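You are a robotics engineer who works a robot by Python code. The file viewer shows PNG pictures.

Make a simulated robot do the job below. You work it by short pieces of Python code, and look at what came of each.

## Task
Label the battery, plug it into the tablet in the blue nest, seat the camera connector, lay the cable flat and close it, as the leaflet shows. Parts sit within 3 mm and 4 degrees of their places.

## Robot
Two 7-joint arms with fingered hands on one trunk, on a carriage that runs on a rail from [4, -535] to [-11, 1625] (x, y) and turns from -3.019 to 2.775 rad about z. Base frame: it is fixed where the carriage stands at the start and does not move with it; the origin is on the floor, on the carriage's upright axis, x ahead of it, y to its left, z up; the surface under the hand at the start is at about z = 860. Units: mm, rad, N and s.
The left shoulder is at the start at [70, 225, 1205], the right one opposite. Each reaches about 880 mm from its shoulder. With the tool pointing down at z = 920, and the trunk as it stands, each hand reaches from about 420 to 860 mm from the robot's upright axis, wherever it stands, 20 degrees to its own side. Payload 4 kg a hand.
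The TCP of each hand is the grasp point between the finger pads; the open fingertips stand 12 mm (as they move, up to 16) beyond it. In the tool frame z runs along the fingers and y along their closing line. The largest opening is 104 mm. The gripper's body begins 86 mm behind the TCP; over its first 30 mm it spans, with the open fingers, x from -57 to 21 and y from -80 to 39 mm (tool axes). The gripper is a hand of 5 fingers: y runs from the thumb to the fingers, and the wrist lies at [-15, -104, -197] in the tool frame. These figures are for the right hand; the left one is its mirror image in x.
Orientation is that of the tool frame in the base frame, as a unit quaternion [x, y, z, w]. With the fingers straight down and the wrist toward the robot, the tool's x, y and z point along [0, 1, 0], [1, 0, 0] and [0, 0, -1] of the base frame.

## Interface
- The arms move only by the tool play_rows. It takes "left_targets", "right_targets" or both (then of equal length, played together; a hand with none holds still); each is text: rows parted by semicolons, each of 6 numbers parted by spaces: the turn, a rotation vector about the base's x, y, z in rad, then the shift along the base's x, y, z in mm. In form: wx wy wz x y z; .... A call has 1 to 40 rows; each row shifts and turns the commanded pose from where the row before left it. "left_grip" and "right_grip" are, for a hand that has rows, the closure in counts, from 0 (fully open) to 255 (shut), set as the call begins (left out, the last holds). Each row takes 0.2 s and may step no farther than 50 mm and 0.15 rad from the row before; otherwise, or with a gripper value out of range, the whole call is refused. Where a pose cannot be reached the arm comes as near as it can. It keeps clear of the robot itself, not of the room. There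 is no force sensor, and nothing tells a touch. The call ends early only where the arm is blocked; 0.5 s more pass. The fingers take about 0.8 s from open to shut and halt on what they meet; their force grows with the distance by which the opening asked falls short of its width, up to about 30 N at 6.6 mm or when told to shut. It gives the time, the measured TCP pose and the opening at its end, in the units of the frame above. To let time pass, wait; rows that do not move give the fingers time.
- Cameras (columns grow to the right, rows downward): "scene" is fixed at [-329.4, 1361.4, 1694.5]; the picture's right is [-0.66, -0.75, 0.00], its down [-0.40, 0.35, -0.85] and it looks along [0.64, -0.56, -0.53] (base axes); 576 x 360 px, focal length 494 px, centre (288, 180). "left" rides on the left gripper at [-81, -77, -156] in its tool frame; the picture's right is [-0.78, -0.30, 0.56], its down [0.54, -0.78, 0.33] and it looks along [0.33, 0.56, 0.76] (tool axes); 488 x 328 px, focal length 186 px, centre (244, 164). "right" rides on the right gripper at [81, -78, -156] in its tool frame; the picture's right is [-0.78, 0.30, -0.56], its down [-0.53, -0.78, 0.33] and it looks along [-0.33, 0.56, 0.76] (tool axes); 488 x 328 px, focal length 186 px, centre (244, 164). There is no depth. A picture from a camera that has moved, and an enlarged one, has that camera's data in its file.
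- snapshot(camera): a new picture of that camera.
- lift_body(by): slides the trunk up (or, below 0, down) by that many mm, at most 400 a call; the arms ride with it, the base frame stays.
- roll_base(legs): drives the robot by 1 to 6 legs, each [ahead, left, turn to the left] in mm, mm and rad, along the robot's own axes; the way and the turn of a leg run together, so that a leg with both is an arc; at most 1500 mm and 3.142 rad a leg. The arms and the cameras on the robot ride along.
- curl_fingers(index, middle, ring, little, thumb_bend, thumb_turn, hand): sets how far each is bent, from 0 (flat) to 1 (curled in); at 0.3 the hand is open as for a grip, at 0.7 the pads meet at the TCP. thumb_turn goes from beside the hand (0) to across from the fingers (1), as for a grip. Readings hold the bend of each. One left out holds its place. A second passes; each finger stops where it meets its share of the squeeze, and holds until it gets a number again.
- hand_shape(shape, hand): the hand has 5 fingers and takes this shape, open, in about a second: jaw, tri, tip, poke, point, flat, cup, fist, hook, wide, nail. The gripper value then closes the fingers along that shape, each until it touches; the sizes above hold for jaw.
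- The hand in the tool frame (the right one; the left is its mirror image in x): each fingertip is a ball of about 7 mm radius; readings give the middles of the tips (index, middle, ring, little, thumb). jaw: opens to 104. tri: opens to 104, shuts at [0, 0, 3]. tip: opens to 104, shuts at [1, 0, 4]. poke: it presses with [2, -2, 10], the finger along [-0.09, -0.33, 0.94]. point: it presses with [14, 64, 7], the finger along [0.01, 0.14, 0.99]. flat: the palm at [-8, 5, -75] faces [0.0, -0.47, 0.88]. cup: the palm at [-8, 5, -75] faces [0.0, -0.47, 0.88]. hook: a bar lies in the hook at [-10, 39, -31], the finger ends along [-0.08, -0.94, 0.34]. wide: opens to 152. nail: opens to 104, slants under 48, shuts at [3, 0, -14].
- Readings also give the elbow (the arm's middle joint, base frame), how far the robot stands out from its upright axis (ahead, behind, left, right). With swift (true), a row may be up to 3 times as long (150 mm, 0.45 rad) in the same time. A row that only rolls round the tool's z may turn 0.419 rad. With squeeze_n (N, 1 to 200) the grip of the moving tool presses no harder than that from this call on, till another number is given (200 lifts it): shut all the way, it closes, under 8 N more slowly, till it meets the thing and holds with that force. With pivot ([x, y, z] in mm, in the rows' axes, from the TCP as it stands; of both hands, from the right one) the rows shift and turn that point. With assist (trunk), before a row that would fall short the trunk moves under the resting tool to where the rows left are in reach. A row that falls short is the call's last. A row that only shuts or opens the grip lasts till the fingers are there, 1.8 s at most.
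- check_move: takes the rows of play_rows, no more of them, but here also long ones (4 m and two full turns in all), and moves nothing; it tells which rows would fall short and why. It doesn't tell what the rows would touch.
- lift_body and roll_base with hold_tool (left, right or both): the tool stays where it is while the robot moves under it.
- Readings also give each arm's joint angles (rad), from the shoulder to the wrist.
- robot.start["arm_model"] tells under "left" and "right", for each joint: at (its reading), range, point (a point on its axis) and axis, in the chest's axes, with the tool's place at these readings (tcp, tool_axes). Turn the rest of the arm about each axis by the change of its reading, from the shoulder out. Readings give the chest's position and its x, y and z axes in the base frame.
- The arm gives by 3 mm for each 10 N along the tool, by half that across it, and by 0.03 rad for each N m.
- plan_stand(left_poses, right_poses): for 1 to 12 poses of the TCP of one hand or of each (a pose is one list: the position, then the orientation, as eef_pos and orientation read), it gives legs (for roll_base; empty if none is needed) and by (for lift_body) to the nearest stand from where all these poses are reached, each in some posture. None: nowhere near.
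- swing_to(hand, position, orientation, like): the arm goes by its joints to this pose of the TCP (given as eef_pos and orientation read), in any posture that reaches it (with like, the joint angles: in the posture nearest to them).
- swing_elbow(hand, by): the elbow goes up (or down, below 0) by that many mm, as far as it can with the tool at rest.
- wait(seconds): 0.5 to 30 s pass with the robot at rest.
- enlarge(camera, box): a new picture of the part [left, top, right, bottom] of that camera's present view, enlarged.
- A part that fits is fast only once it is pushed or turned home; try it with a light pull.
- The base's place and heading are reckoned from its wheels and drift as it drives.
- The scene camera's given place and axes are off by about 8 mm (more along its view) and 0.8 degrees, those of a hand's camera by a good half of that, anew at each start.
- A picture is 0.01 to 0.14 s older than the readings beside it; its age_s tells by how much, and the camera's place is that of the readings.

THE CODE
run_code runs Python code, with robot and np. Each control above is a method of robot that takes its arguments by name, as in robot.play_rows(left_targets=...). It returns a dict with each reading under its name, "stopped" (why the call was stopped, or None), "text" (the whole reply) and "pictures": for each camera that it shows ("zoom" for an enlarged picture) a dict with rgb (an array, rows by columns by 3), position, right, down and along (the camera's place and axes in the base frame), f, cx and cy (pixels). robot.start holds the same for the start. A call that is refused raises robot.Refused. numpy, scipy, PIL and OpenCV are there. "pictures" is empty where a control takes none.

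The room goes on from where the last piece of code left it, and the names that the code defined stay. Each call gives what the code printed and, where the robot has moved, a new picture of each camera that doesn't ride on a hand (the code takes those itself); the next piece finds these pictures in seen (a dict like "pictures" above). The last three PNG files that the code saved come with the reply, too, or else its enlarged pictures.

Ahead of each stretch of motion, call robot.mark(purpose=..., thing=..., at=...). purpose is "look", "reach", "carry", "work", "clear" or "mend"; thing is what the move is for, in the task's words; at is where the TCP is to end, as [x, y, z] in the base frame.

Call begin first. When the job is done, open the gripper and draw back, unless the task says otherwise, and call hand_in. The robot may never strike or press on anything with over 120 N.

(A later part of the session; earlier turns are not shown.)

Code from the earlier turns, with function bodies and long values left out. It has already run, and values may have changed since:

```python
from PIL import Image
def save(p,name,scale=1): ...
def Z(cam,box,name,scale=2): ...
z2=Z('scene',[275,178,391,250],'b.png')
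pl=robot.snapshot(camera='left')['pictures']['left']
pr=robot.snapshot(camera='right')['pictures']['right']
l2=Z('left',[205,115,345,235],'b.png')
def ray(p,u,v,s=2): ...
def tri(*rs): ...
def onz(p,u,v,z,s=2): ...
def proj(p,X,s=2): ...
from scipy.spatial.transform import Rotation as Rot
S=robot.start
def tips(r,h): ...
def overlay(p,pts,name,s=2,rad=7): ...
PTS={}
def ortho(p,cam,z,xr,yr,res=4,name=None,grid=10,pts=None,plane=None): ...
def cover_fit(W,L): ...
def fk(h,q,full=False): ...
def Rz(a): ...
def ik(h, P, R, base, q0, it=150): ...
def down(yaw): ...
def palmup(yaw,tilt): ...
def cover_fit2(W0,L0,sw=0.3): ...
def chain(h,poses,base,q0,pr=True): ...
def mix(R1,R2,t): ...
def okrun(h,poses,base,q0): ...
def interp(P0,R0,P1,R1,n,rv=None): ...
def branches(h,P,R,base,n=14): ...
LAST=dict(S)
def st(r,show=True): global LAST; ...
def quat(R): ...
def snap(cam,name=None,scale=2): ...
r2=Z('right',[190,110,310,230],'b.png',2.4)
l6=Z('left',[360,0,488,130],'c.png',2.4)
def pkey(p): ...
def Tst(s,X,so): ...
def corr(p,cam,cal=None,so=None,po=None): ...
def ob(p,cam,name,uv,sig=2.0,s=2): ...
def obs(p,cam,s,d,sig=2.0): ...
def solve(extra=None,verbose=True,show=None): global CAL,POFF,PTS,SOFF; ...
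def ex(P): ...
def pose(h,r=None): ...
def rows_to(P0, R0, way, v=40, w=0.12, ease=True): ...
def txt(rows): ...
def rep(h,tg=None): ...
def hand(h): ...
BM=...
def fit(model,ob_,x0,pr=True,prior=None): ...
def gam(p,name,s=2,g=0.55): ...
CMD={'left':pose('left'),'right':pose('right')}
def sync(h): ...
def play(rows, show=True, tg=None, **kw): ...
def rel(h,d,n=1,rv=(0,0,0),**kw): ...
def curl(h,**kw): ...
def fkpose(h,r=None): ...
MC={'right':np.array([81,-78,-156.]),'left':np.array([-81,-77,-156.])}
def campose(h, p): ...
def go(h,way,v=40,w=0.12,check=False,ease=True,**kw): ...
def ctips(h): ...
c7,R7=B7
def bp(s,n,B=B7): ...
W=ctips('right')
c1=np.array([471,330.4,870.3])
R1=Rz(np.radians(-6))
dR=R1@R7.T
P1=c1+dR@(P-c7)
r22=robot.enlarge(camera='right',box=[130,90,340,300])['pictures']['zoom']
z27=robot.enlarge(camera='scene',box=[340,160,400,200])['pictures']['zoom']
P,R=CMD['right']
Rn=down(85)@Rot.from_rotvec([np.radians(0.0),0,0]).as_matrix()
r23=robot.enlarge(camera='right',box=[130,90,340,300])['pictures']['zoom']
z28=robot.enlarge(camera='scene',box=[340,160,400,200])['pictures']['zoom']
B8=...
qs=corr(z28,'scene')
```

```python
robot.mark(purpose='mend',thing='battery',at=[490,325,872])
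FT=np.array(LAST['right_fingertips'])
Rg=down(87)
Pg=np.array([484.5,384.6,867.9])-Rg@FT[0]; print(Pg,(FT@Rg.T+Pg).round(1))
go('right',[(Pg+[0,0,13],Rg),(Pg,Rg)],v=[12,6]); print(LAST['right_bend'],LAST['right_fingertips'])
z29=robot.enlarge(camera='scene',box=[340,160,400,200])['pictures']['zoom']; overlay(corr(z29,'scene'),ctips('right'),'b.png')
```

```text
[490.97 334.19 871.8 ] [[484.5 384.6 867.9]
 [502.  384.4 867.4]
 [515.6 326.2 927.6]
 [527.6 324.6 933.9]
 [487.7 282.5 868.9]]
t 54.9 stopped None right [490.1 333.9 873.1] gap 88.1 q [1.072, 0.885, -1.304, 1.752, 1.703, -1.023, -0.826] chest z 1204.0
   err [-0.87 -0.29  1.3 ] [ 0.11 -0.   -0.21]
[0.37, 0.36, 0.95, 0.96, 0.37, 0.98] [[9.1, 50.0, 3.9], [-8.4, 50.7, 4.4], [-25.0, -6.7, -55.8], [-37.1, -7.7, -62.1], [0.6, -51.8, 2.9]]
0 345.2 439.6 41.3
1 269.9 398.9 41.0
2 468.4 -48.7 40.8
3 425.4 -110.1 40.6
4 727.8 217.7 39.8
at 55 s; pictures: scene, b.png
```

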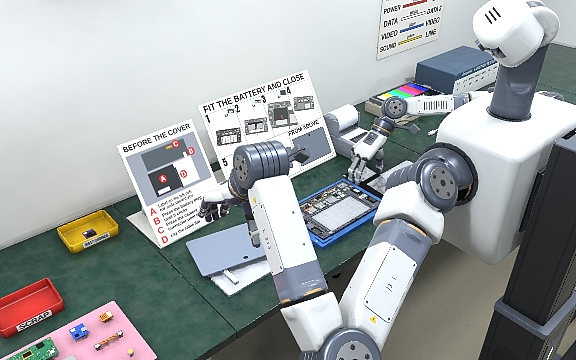

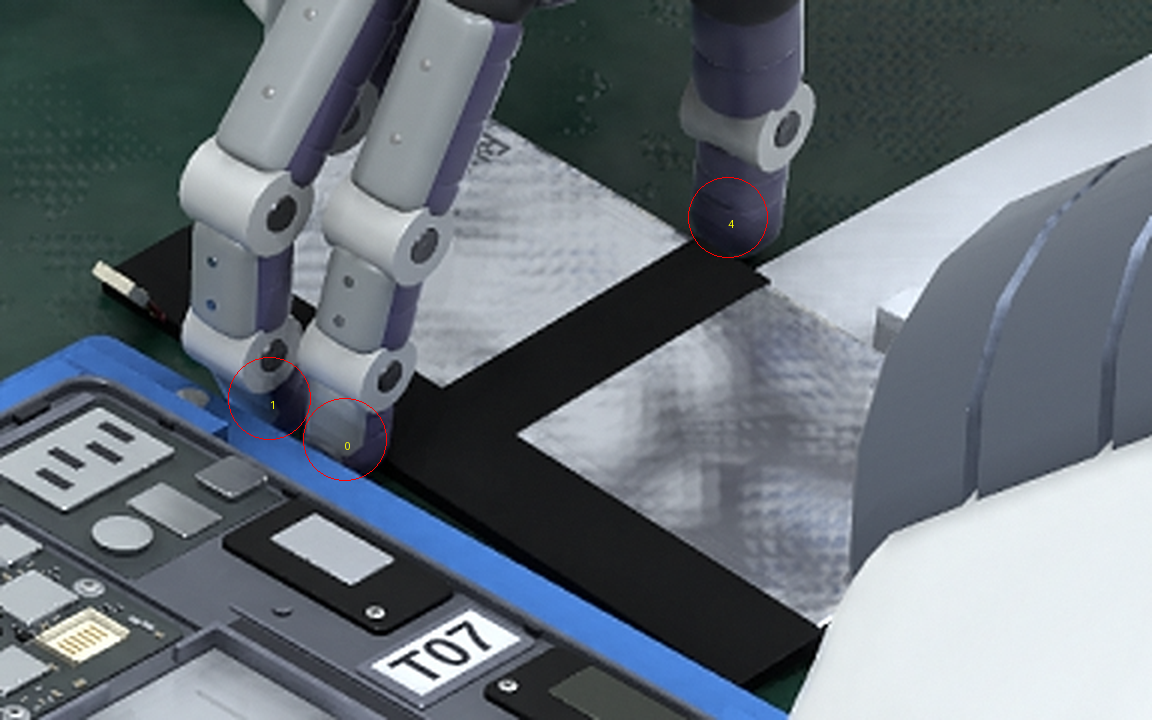

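```python
rel('right',[0.8,-11.5,0],4); print(LAST['right_bend'],LAST['right_fingertips'])
r24=robot.enlarge(camera='right',box=[130,90,340,300])['pictures']['zoom']; gam(r24,'a.png',2.4,0.8)
z30=robot.enlarge(camera='scene',box=[340,160,400,200])['pictures']['zoom']; gam(z30,'b.png',2,0.7)
```

```text
t 56.2 stopped None right [490.4 321.8 871.6] gap 87.5 q [1.065, 0.908, -1.293, 1.745, 1.723, -1.031, -0.859] chest z 1204.0
   err [-1.37 -0.89 -0.2 ] [ 0.   -0.   -0.21]
[0.36, 0.36, 0.95, 0.96, 0.37, 0.98] [[9.2, 52.6, 4.0], [-9.4, 51.0, 2.7], [-25.0, -6.7, -55.8], [-37.1, -7.7, -62.1], [0.6, -51.8, 2.9]]
at 56 s; pictures: scene, a.png, b.png
```

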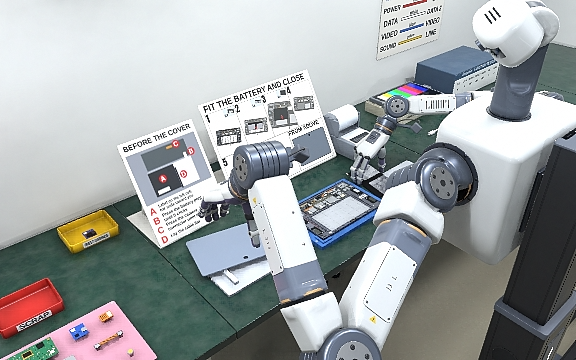

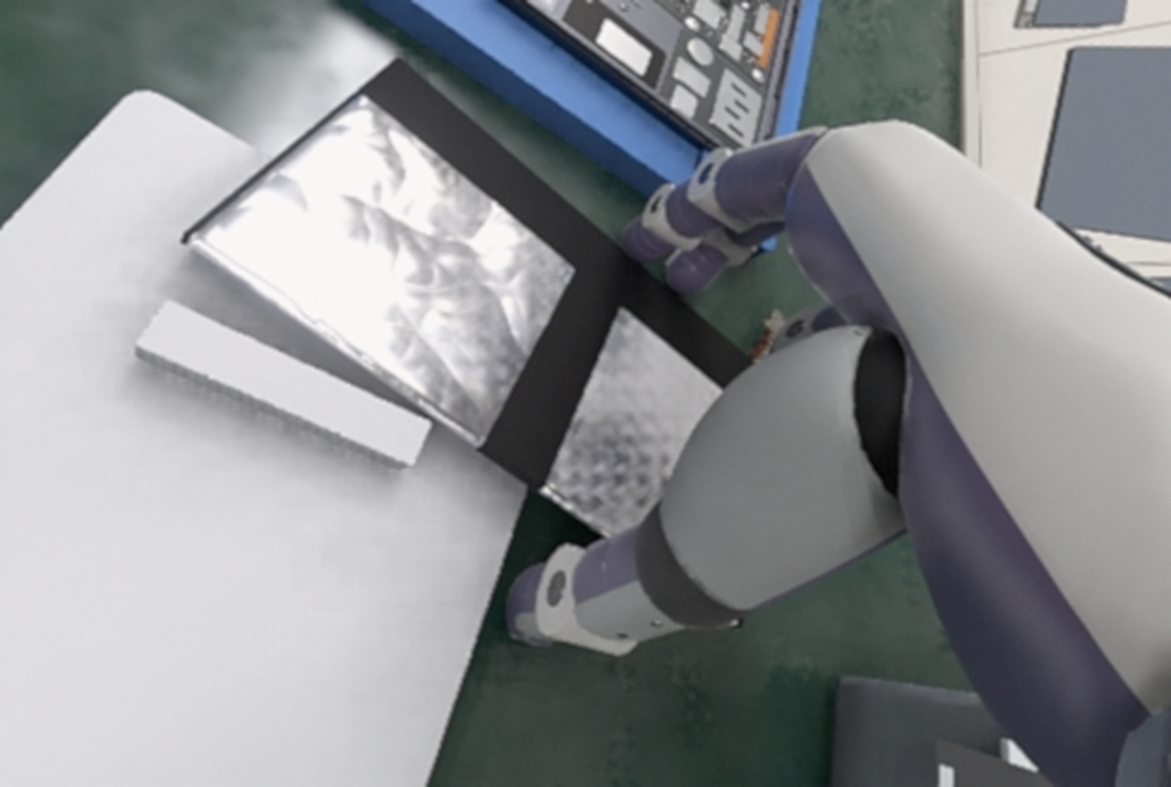

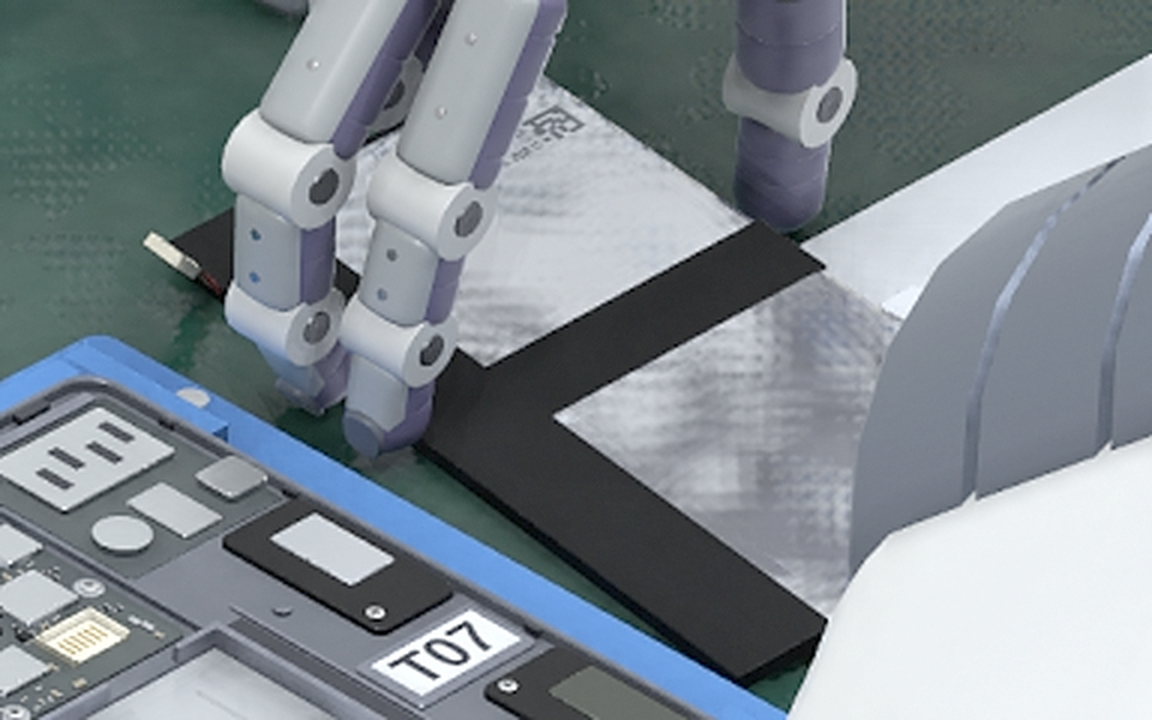

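```python
B9=fit(BM,[(corr(r24,'right'),2.4,{'TR':(180,240),'BR':(401,57),'T4':(576,269),'T3':(621,306),'T2':(479,449),'T1':(536,489),'CR':(361,94),'TL':(741,626)}),(corr(z30,'scene'),2,{'T3':(487,367),'T4':(554,415),'T1':(755,221),'T2':(826,268),'CR':(826,619)})],([470,333,869],Rz(-0.1)))
for n in ['BL','BR','TR','TL']: print(n,B9[0]+B9[1]@BM[n])
W=ctips('right'); print(W.round(1),((W-B9[0])@B9[1]).round(1))
```

```text
c [468.32 330.61 870.37] ypr [-8.96 -0.17 -8.65] res px [11. -0.  1.  1.  2.  1.  2.  1.  7. -3. 10. -1.  5.  2.  0. -2.  4.  1.  1. -0.  7.  4.  2.  2.  9. -0.]
BL [551.25 357.58 864.58]
BR [397.74 381.77 864.13]
TR [385.39 303.65 876.16]
TL [538.9  279.46 876.61]
[[485.3 375.7 867.8]
 [503.8 373.1 869.1]
 [516.4 314.7 927.6]
 [528.4 313.1 933.9]
 [488.5 271.  868.9]] [[  9.8  47.    4.5]
 [ 28.5  47.2   5.8]
 [ 50.1 -16.7  55.2]
 [ 62.3 -17.4  61.4]
 [ 29.2 -54.9  -9.9]]
at 56 s; pictures: none, as the robot has not moved
```

```python
robot.mark(purpose='reach',thing='battery',at=[486,324,872])
FT=np.array([[9.1,50.3,3.9],[-8.8,50.8,4.0],[0.6,-51.8,2.9]])
P,R=CMD['right']
Rg=down(81+10)
Pg=np.array([487.8,274.3,869.0])-Rg@FT[2]; W=FT@Rg.T+Pg; print(Pg,W.round(1),((W-[469,331,869.4])@Rz(np.radians(-9))).round(1))
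Pg=Pg+[0,2.0,0]
go('right',[(P+[0,3,0],R),(Pg,Rg)],v=3,w=0.04); print(LAST['right_bend'],LAST['right_fingertips'])
r25=robot.enlarge(camera='right',box=[130,90,340,300])['pictures']['zoom']; gam(r25,'a.png',2.4,0.8)
z31=robot.enlarge(camera='scene',box=[340,160,400,200])['pictures']['zoom']; gam(z31,'b.png',2,0.7)
```

```text
[487.5 326.1 871.9] [[477.5 376.2 868. ]
 [495.4 377.  867.9]
 [487.8 274.3 869. ]] [[  1.3  46.   -1.4]
 [ 18.9  49.6  -1.5]
 [ 27.4 -53.1  -0.4]]
t 57.2 stopped None right [487.2 326.6 871.9] gap 88.0 q [1.066, 0.885, -1.292, 1.733, 1.744, -1.068, -0.92] chest z 1204.0
   err [-0.3 -1.5  0. ] [-0.12  0.11 -0.08]
[0.36, 0.36, 0.95, 0.96, 0.37, 0.98] [[9.2, 50.4, 4.0], [-9.4, 51.0, 2.7], [-25.0, -6.7, -55.8], [-37.1, -7.7, -62.1], [0.6, -51.8, 2.9]]
at 57 s; pictures: scene, a.png, b.png
```

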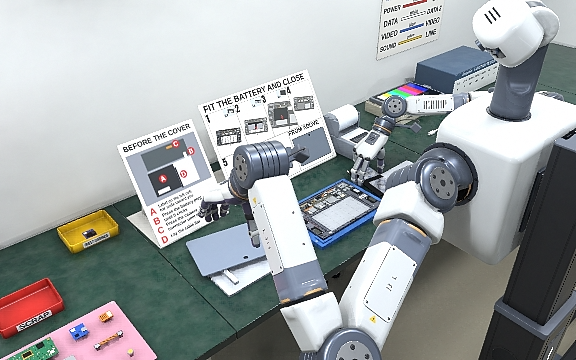

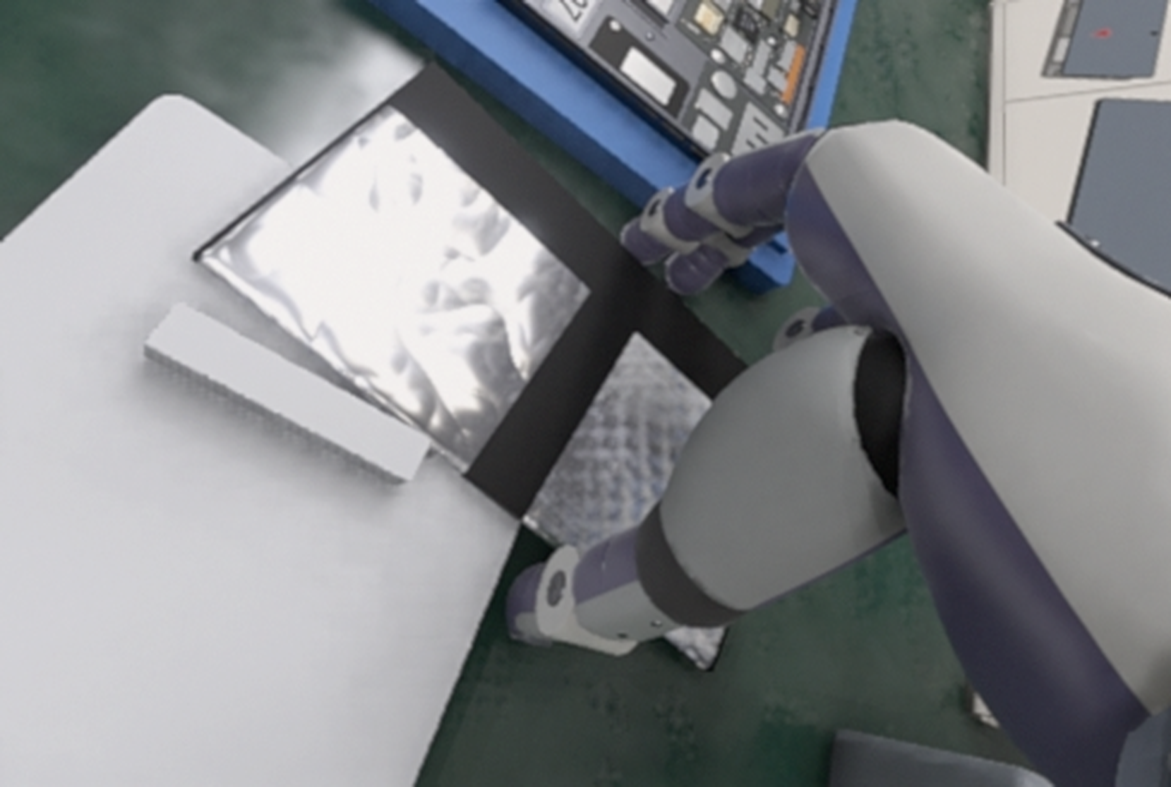

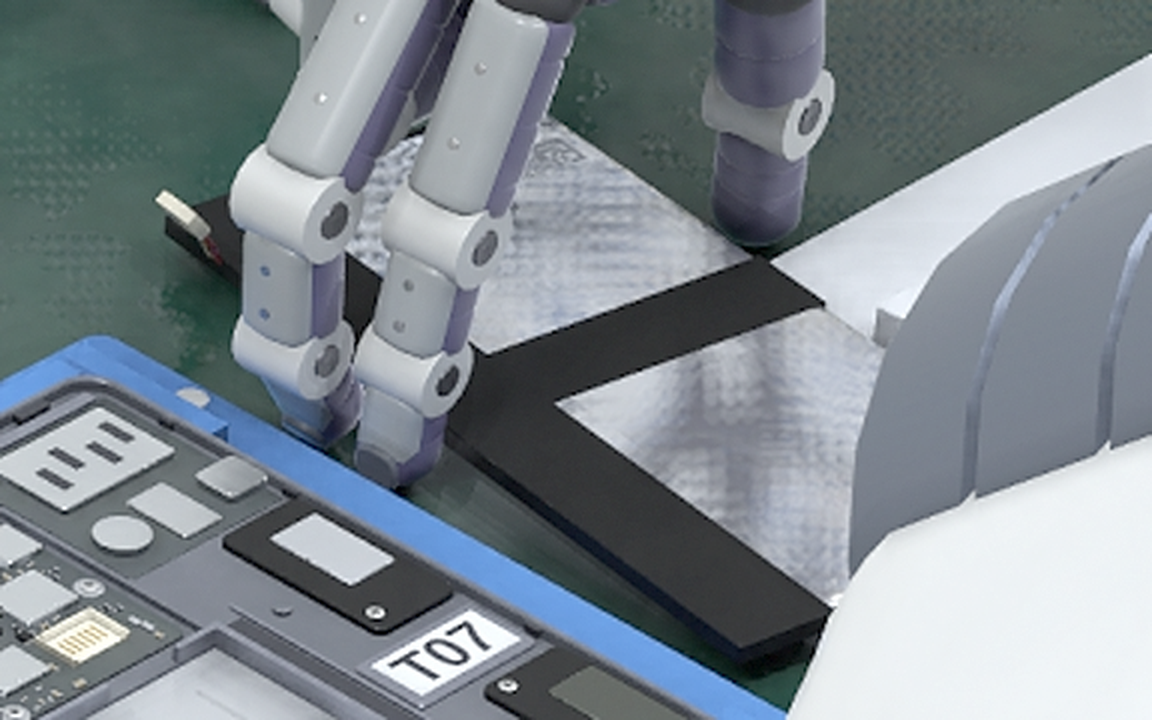

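```python
B10=fit(BM,[(corr(r25,'right'),2.4,{'TR':(192,257),'BR':(433,61),'T4':(592,292),'T3':(637,331),'T2':(464,476),'T1':(520,519),'CR':(390,104),'TL':(712,671)}),(corr(z31,'scene'),2,{'T3':(486,354),'T4':(554,403),'T1':(759,254),'T2':(827,304),'CR':(833,608)})],([470,333,869],Rz(-0.1)))
P,R=CMD['right']
Rg=down(91)@Rot.from_rotvec([-np.radians(0.6),0,0]).as_matrix()
go('right',[(P+[0,-0.3,-0.7],Rg)],v=3,show=False)
rel('right',[0,0,0],1,grip=255,squeeze_n=10); print(LAST['right_bend'],LAST['right_fingertips']); W=ctips('right'); print(W.round(1),((W-B10[0])@B10[1]).round(1))
r26=robot.enlarge(camera='right',box=[130,90,340,300])['pictures']['zoom']; gam(r26,'a.png',2.4,0.8)
z32=robot.enlarge(camera='scene',box=[340,160,400,200])['pictures']['zoom']; gam(z32,'b.png',2,0.7)
```

```text
c [468.68 330.01 869.21] ypr [-9.2  -0.28  0.65] res px [ 3. -1.  0.  2.  1. -0. -0.  1.  3. -2.  4.  0.  1.  1.  3.  0.  6.  1.  2. -1.  2.  5. -0.  1.  1. -1.]
t 58.7 stopped None right [485.  325.5 872.1] gap 82.7 q [1.058, 0.89, -1.285, 1.731, 1.758, -1.061, -0.935] chest z 1204.0
   err [-2.5 -2.3  0.9] [ 0.09 -0.   -0.08]
[0.37, 0.4, 0.95, 0.96, 0.39, 0.99] [[8.6, 49.2, 5.2], [-8.9, 46.0, 3.7], [-25.0, -6.7, -55.8], [-37.1, -7.7, -62.1], [0.2, -46.2, 3.1]]
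[[478.  376.9 866.5]
 [495.6 374.  868. ]
 [512.6 321.  926.9]
 [524.7 320.1 933.2]
 [488.1 281.6 867.6]] [[  1.7  47.7  -3.2]
 [ 19.5  47.7  -1.9]
 [ 45.1  -1.3  57.5]
 [ 57.2  -0.1  63.7]
 [ 26.9 -44.7  -1.2]]
at 59 s; pictures: scene, a.png, b.png
```

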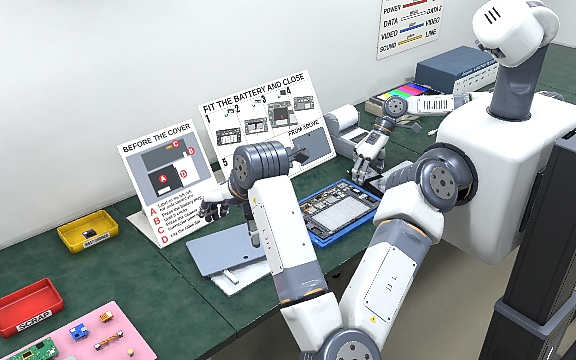

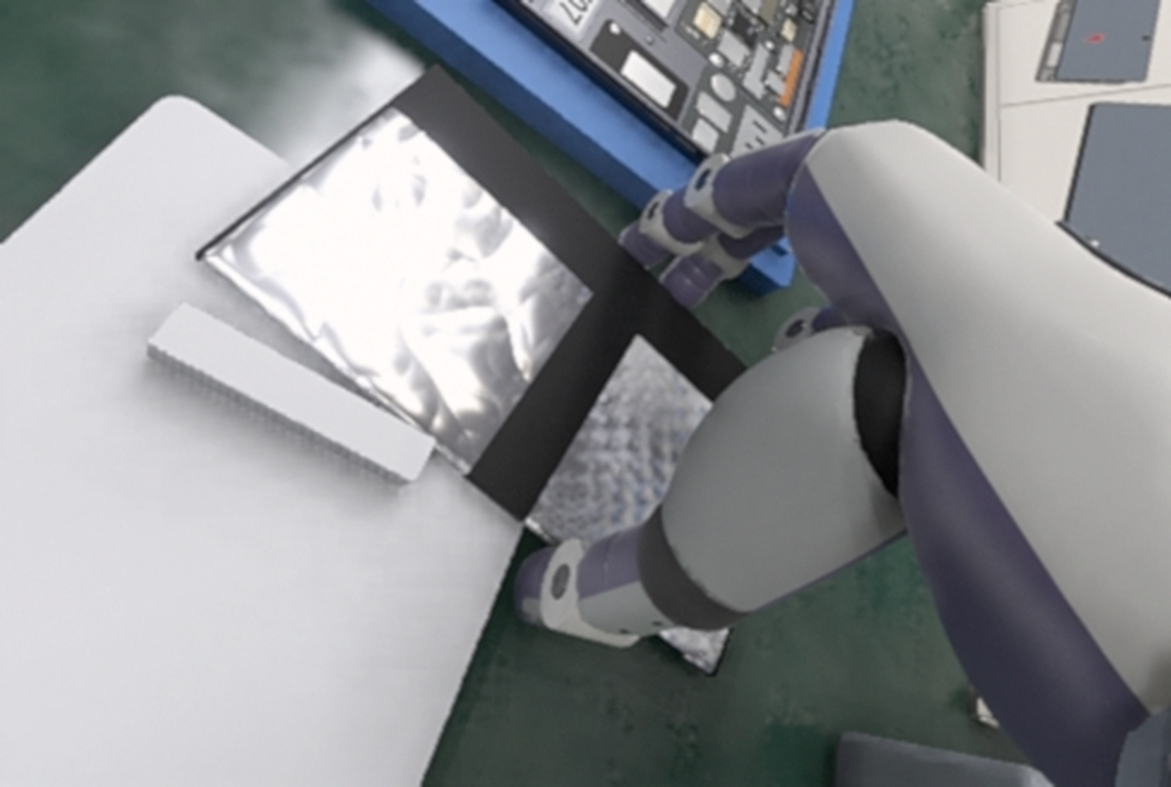

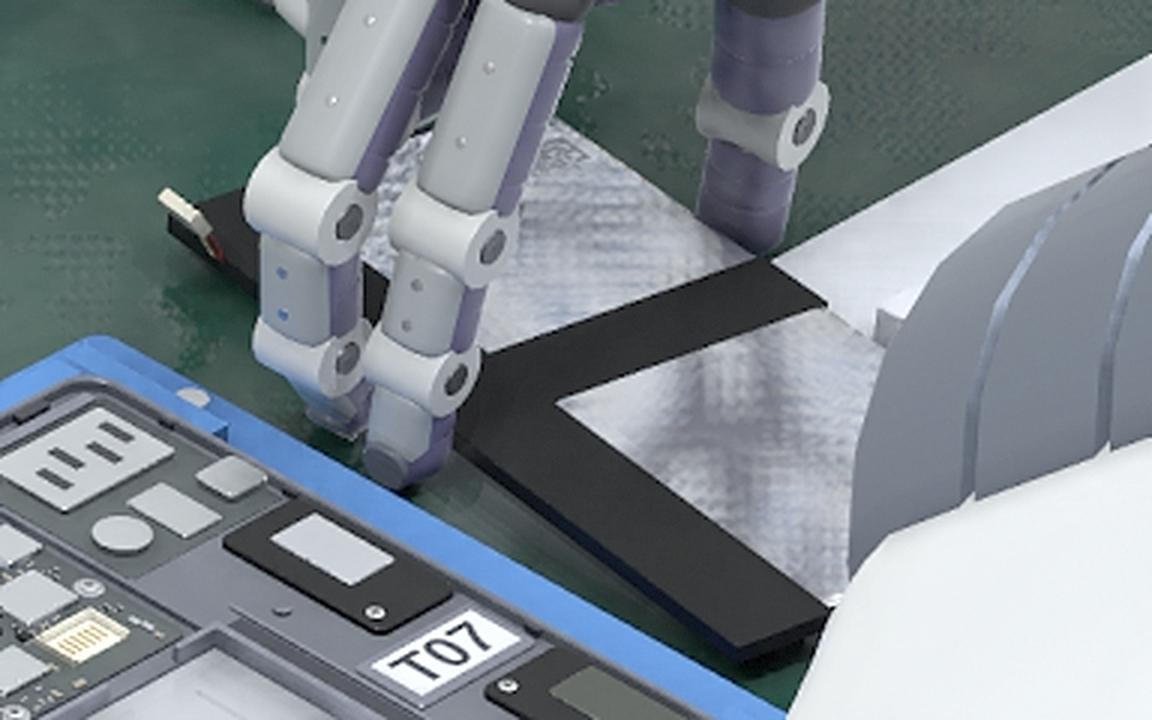

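```python
robot.mark(purpose='carry',thing='battery',at=[405,507,892])
play({'right':[np.r_[0,0,0,0,0.3,z] for z in (1,1,2,4,4)]}); print(LAST['right_bend'],LAST['right_fingertips'])
r27=robot.enlarge(camera='right',box=[130,90,340,300])['pictures']['zoom']; gam(r27,'a.png',2.4,0.8)
z33=robot.enlarge(camera='scene',box=[340,157,400,197])['pictures']['zoom']; gam(z33,'b.png',2,0.7)
```

```text
t 60.2 stopped None right [487.2 328.5 883.6] gap 79.7 q [1.086, 0.894, -1.297, 1.744, 1.766, -1.066, -0.918] chest z 1206.6
   err [-0.3 -0.8  0.4] [ 0.09 -0.   -0.08]
[0.38, 0.41, 1.0, 1.0, 0.41, 0.99] [[8.0, 48.2, 5.2], [-8.8, 44.8, 4.6], [-24.1, -4.8, -64.9], [-37.2, -5.3, -70.2], [0.1, -46.5, 2.5]]
at 60 s; pictures: scene, a.png, b.png
```

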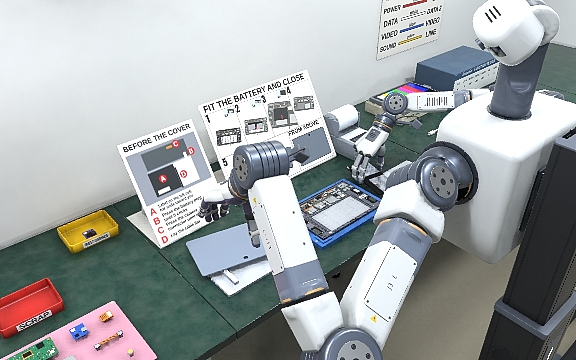

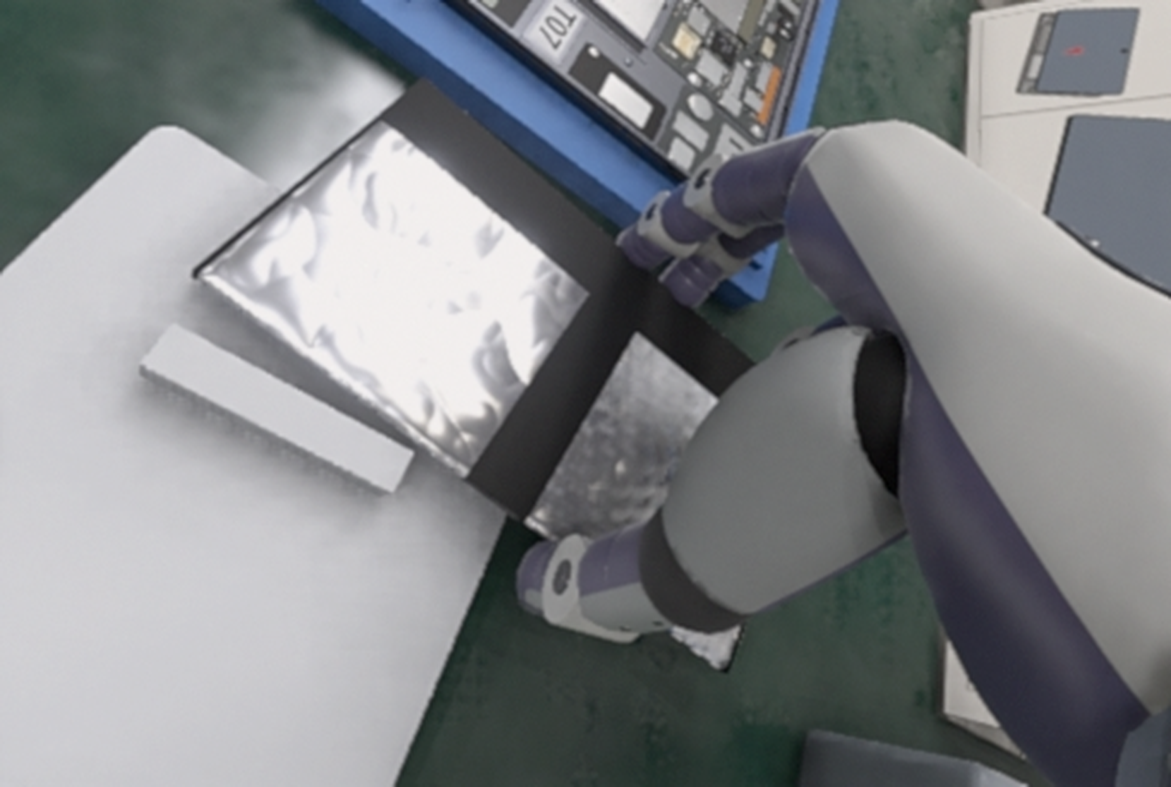

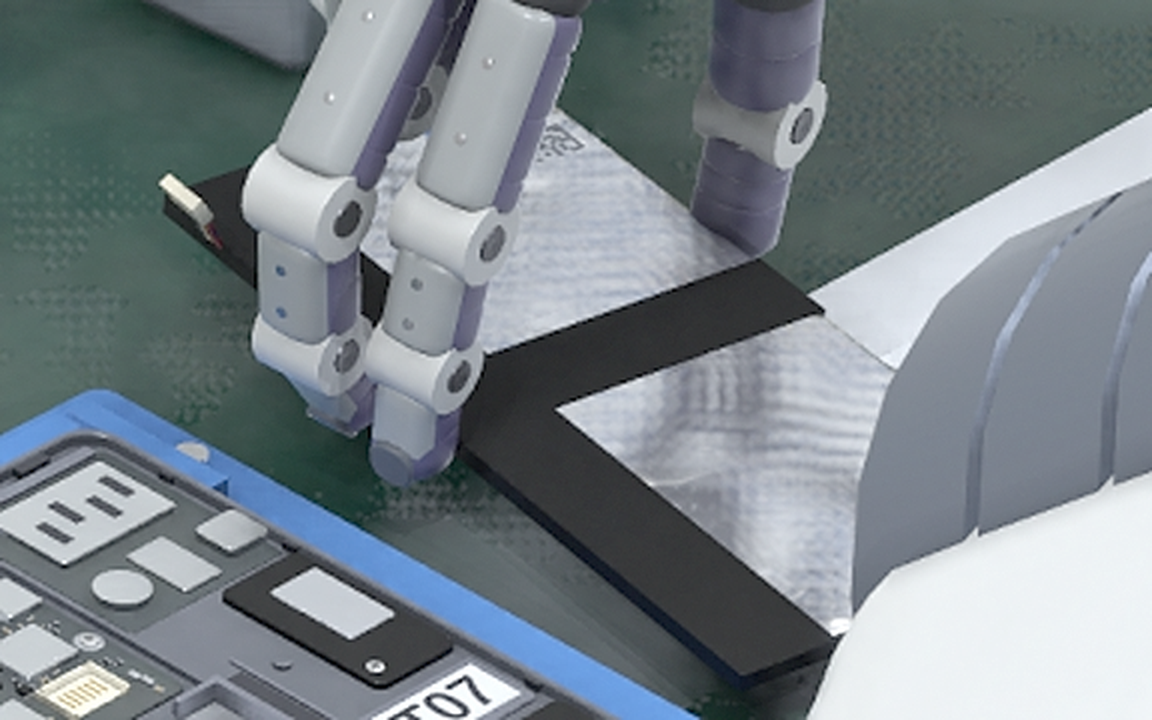

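```python
def inhand(p,s,d,model,x0,cam='right'):
    # pose of a held thing in the tool frame, from the hand camera alone
    q=corr(p,cam); Pn,Rn=campose(cam,p)
    Rc=np.array([p['right'],p['down'],p['along']]).T; Rn=Rc@RCT[cam].T; Pn=np.array(p['position'])-Rn@MC[cam]
    c,R=fit(model,[(q,s,d)],x0,pr=True)
    return Rn.T@(c-Pn),Rn.T@R
RCT={}
for h,p in (('right',pr),('left',pl)):
    Rc=np.array([p['right'],p['down'],p['along']]).T; RCT[h]=Rot.from_quat(S[h+'_orientation']).as_matrix().T@Rc
H0=inhand(r26,2.4,{'TR':(196,257),'BR':(438,63),'T4':(594,294),'T3':(638,333),'T2':(467,477),'T1':(523,519),'CR':(395,106),'TL':(715,675)},BM,B10)
H1=inhand(r27,2.4,{'TR':(192,274),'BR':(424,77),'T4':(590,294),'T3':(637,331),'T2':(465,480),'T1':(523,521),'CR':(381,120),'TL':(726,672)},BM,B10)
rel('right',[0,2,18],3); print(LAST['right_bend'],LAST['right_fingertips'])
r28=robot.enlarge(camera='right',box=[130,90,340,300])['pictures']['zoom']; gam(r28,'a.png',2.4,0.8)
```

```text
c [468.34 328.83 868.68] ypr [-9.69 -0.33  2.17] res px [ 1. -0. -1.  0.  1. -1.  1.  1. -0. -2.  1.  2. -1. -0. -1.  0.]
c [468.05 330.25 879.59] ypr [-8.76 -4.46  2.61] res px [-0.  1. -0. -0.  0. -0. -0.  1. -0. -2.  1.  1.  1. -0. -0.  0.]
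t 61.2 stopped None right [485.8 330.7 900.6] gap 79.7 q [1.11, 0.897, -1.281, 1.763, 1.773, -1.093, -0.89] chest z 1206.7
   err [-1.7 -0.6 -0.6] [ 0.09 -0.   -0.08]
[0.38, 0.41, 1.0, 1.0, 0.41, 0.99] [[8.0, 48.2, 5.2], [-8.8, 44.8, 4.6], [-26.3, -5.1, -64.7], [-37.2, -5.3, -70.2], [0.1, -46.5, 2.5]]
at 61 s; pictures: scene, a.png
```

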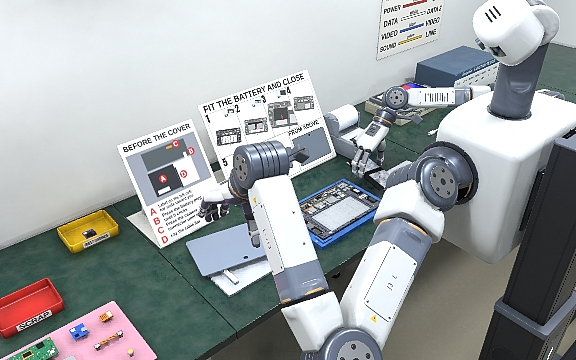

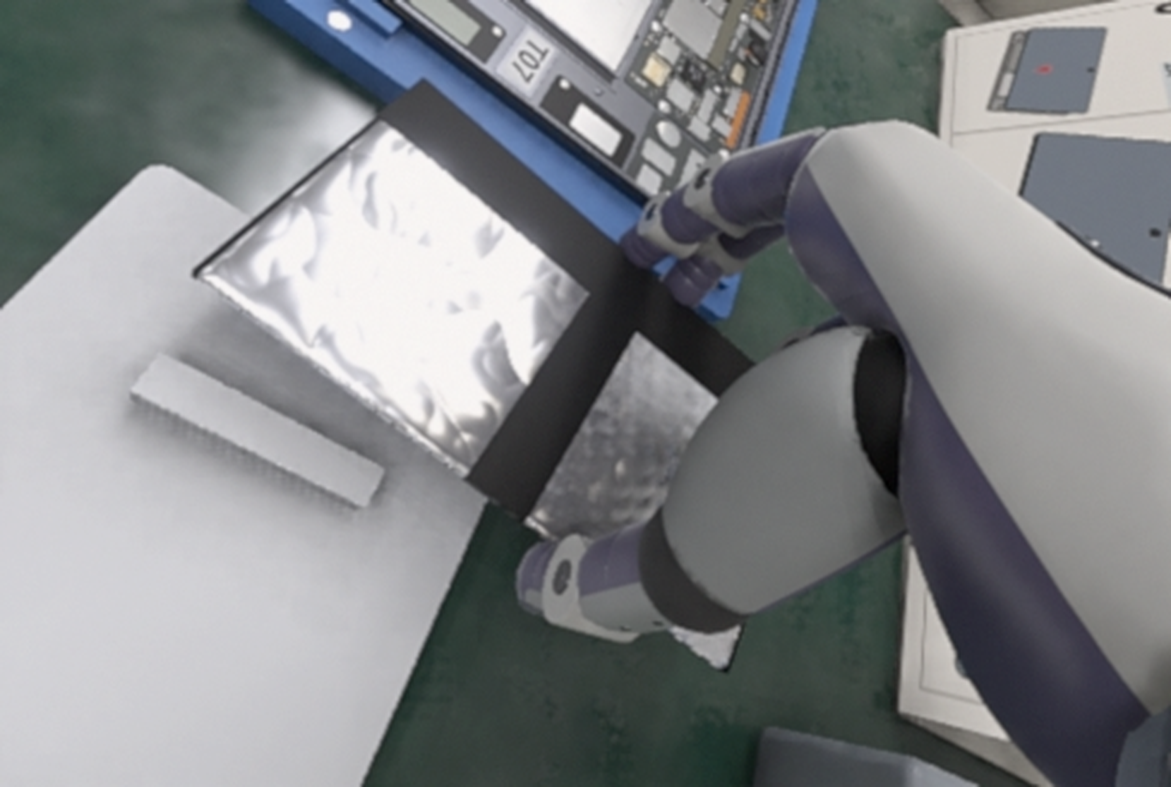

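```python
def ortho2(items,z,xr,yr,res,name,grid=5):
    ims=[]
    for p,cam in items:
        ortho(p,cam,z,xr,yr,res,'tmp_o.bmp',grid); ims.append(np.array(Image.open('tmp_o.bmp')))
    Image.fromarray(np.hstack(ims)).save(name)
ortho2([(z2,'scene'),(l2,'left'),(r2,'right')],878,(352,462),(440,485),8,'a.png')
ortho2([(z2,'scene'),(l2,'left'),(l6,'left')],878,(352,462),(585,630),8,'b.png')
```

```text
at 61 s; pictures: a.png, b.png
```

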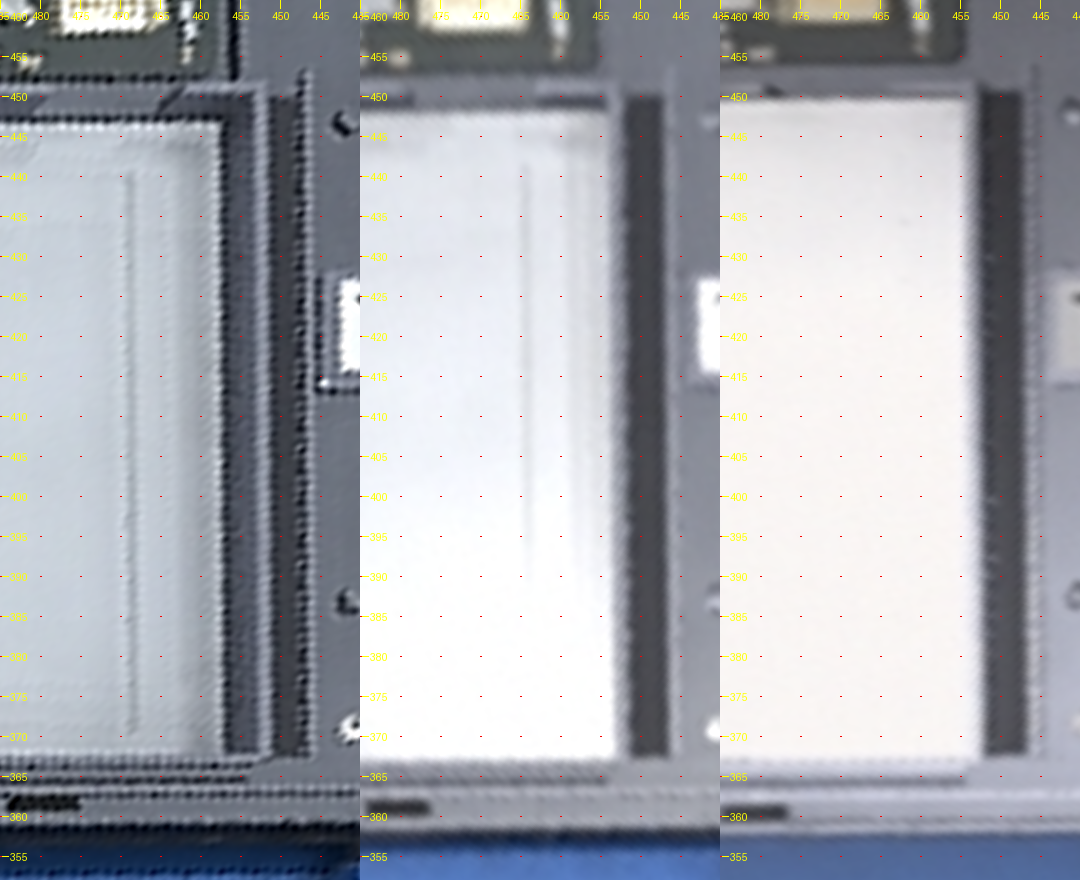

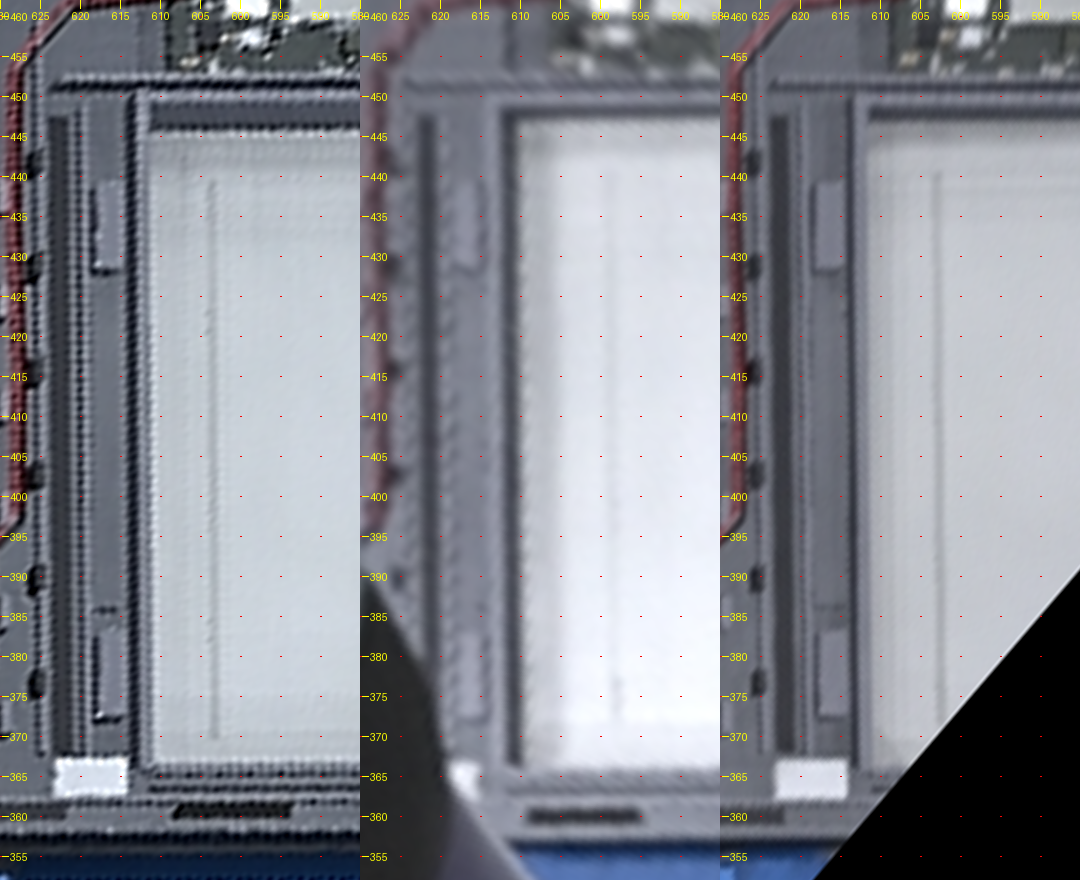

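```python
# in-hand pose, corrected by the known pose before the lift
Pl=np.array([487.2,327.3,871.4]); Rl=down(91)@Rot.from_rotvec([-np.radians(0.6),0,0]).as_matrix()
Ht=(Rl.T@(np.array([468.7,329.8,869.3])-Pl),Rl.T@Rz(np.radians(-9.3)))
dRh=H1[1]@H0[1].T
HB=(H1[0]+(Ht[0]-H0[0]),dRh@Ht[1]); print(H0[0],H1[0],Ht[0],HB[0])
def hand_for(c,Rb,H): R=Rb@H[1].T; return c-R@H[0],R
def bat_pose(tilt,dz=0,dx=0,dy=0,dyaw=0):
    Rb=Rz(np.radians(-89.67+dyaw))@Rot.from_rotvec([0,-np.radians(tilt),0]).as_matrix()
    e=np.array([407.85+dx,532.3+77.7+0.3+dy,874.3+dz])  # left end's bottom edge, middle
    return e-Rb@np.array([-77.7,0,-3.7]),Rb
c,Rb=bat_pose(7.4); Pp,Rp=hand_for(c,Rb,HB); FT=np.array(LAST['right_fingertips']); print(c,Pp,(FT@Rp.T+Pp).round(1))
P,R=CMD['right']
way=[(P+[-8,14,14],mix(R,Rp,0.08)),(Pp+[4,-12,26],mix(R,Rp,0.94)),(Pp+[0,0,14],Rp)]
go('right',way,v=[14,26,10],w=0.13,check=True)
```

```text
[18.11  2.21  1.66] [18.44  2.23  3.07] [18.45  2.8   2.13] [18.78  2.82  3.54]
[408.29 533.72 887.98] [408.67 514.98 892.6 ] [[454.8 530.7 886.6]
 [454.3 513.6 888.2]
 [407.9 492.  958.7]
 [409.5 481.5 964.8]
 [362.8 507.1 890.4]]
14 every row is in reach
right fingertips at the last pose, as now bent (base frame): [[454.0, 531.0, 900.0], [454.0, 513.0, 902.0], [407.0, 492.0, 972.0], [408.0, 481.0, 978.0], [363.0, 507.0, 903.0]]
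at 61 s; pictures: scene
```

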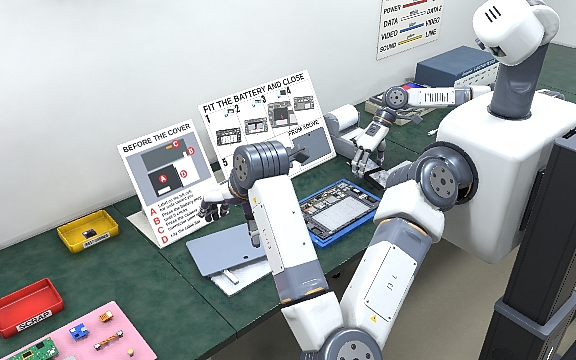

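```python
go('right',way,v=[14,26,10],w=0.13); print(LAST['right_bend'],LAST['right_fingertips'])
r29=robot.enlarge(camera='right',box=[130,90,340,300])['pictures']['zoom']; gam(r29,'a.png',2.4,0.8)
z34=robot.enlarge(camera='scene',box=[295,175,385,235])['pictures']['zoom']; gam(z34,'b.png',2,0.7)
l8=robot.enlarge(camera='left',box=[400,0,488,110])['pictures']['zoom']; gam(l8,'c.png',2.4,0.8)
```

```text
t 64.4 stopped None right [407.7 514.8 905.4] gap 79.6 q [1.016, 0.267, -1.435, 2.14, 0.429, -1.84, 1.405] chest z 1205.3
   err [-0.97 -0.18 -1.2 ] [ 0.14 -0.2  -0.05]
[0.38, 0.41, 1.0, 1.0, 0.41, 0.99] [[8.0, 48.2, 5.2], [-8.8, 44.8, 4.6], [-26.3, -5.1, -64.7], [-37.2, -5.3, -70.2], [0.1, -46.5, 2.5]]
at 64 s; pictures: scene, a.png, b.png, c.png
```

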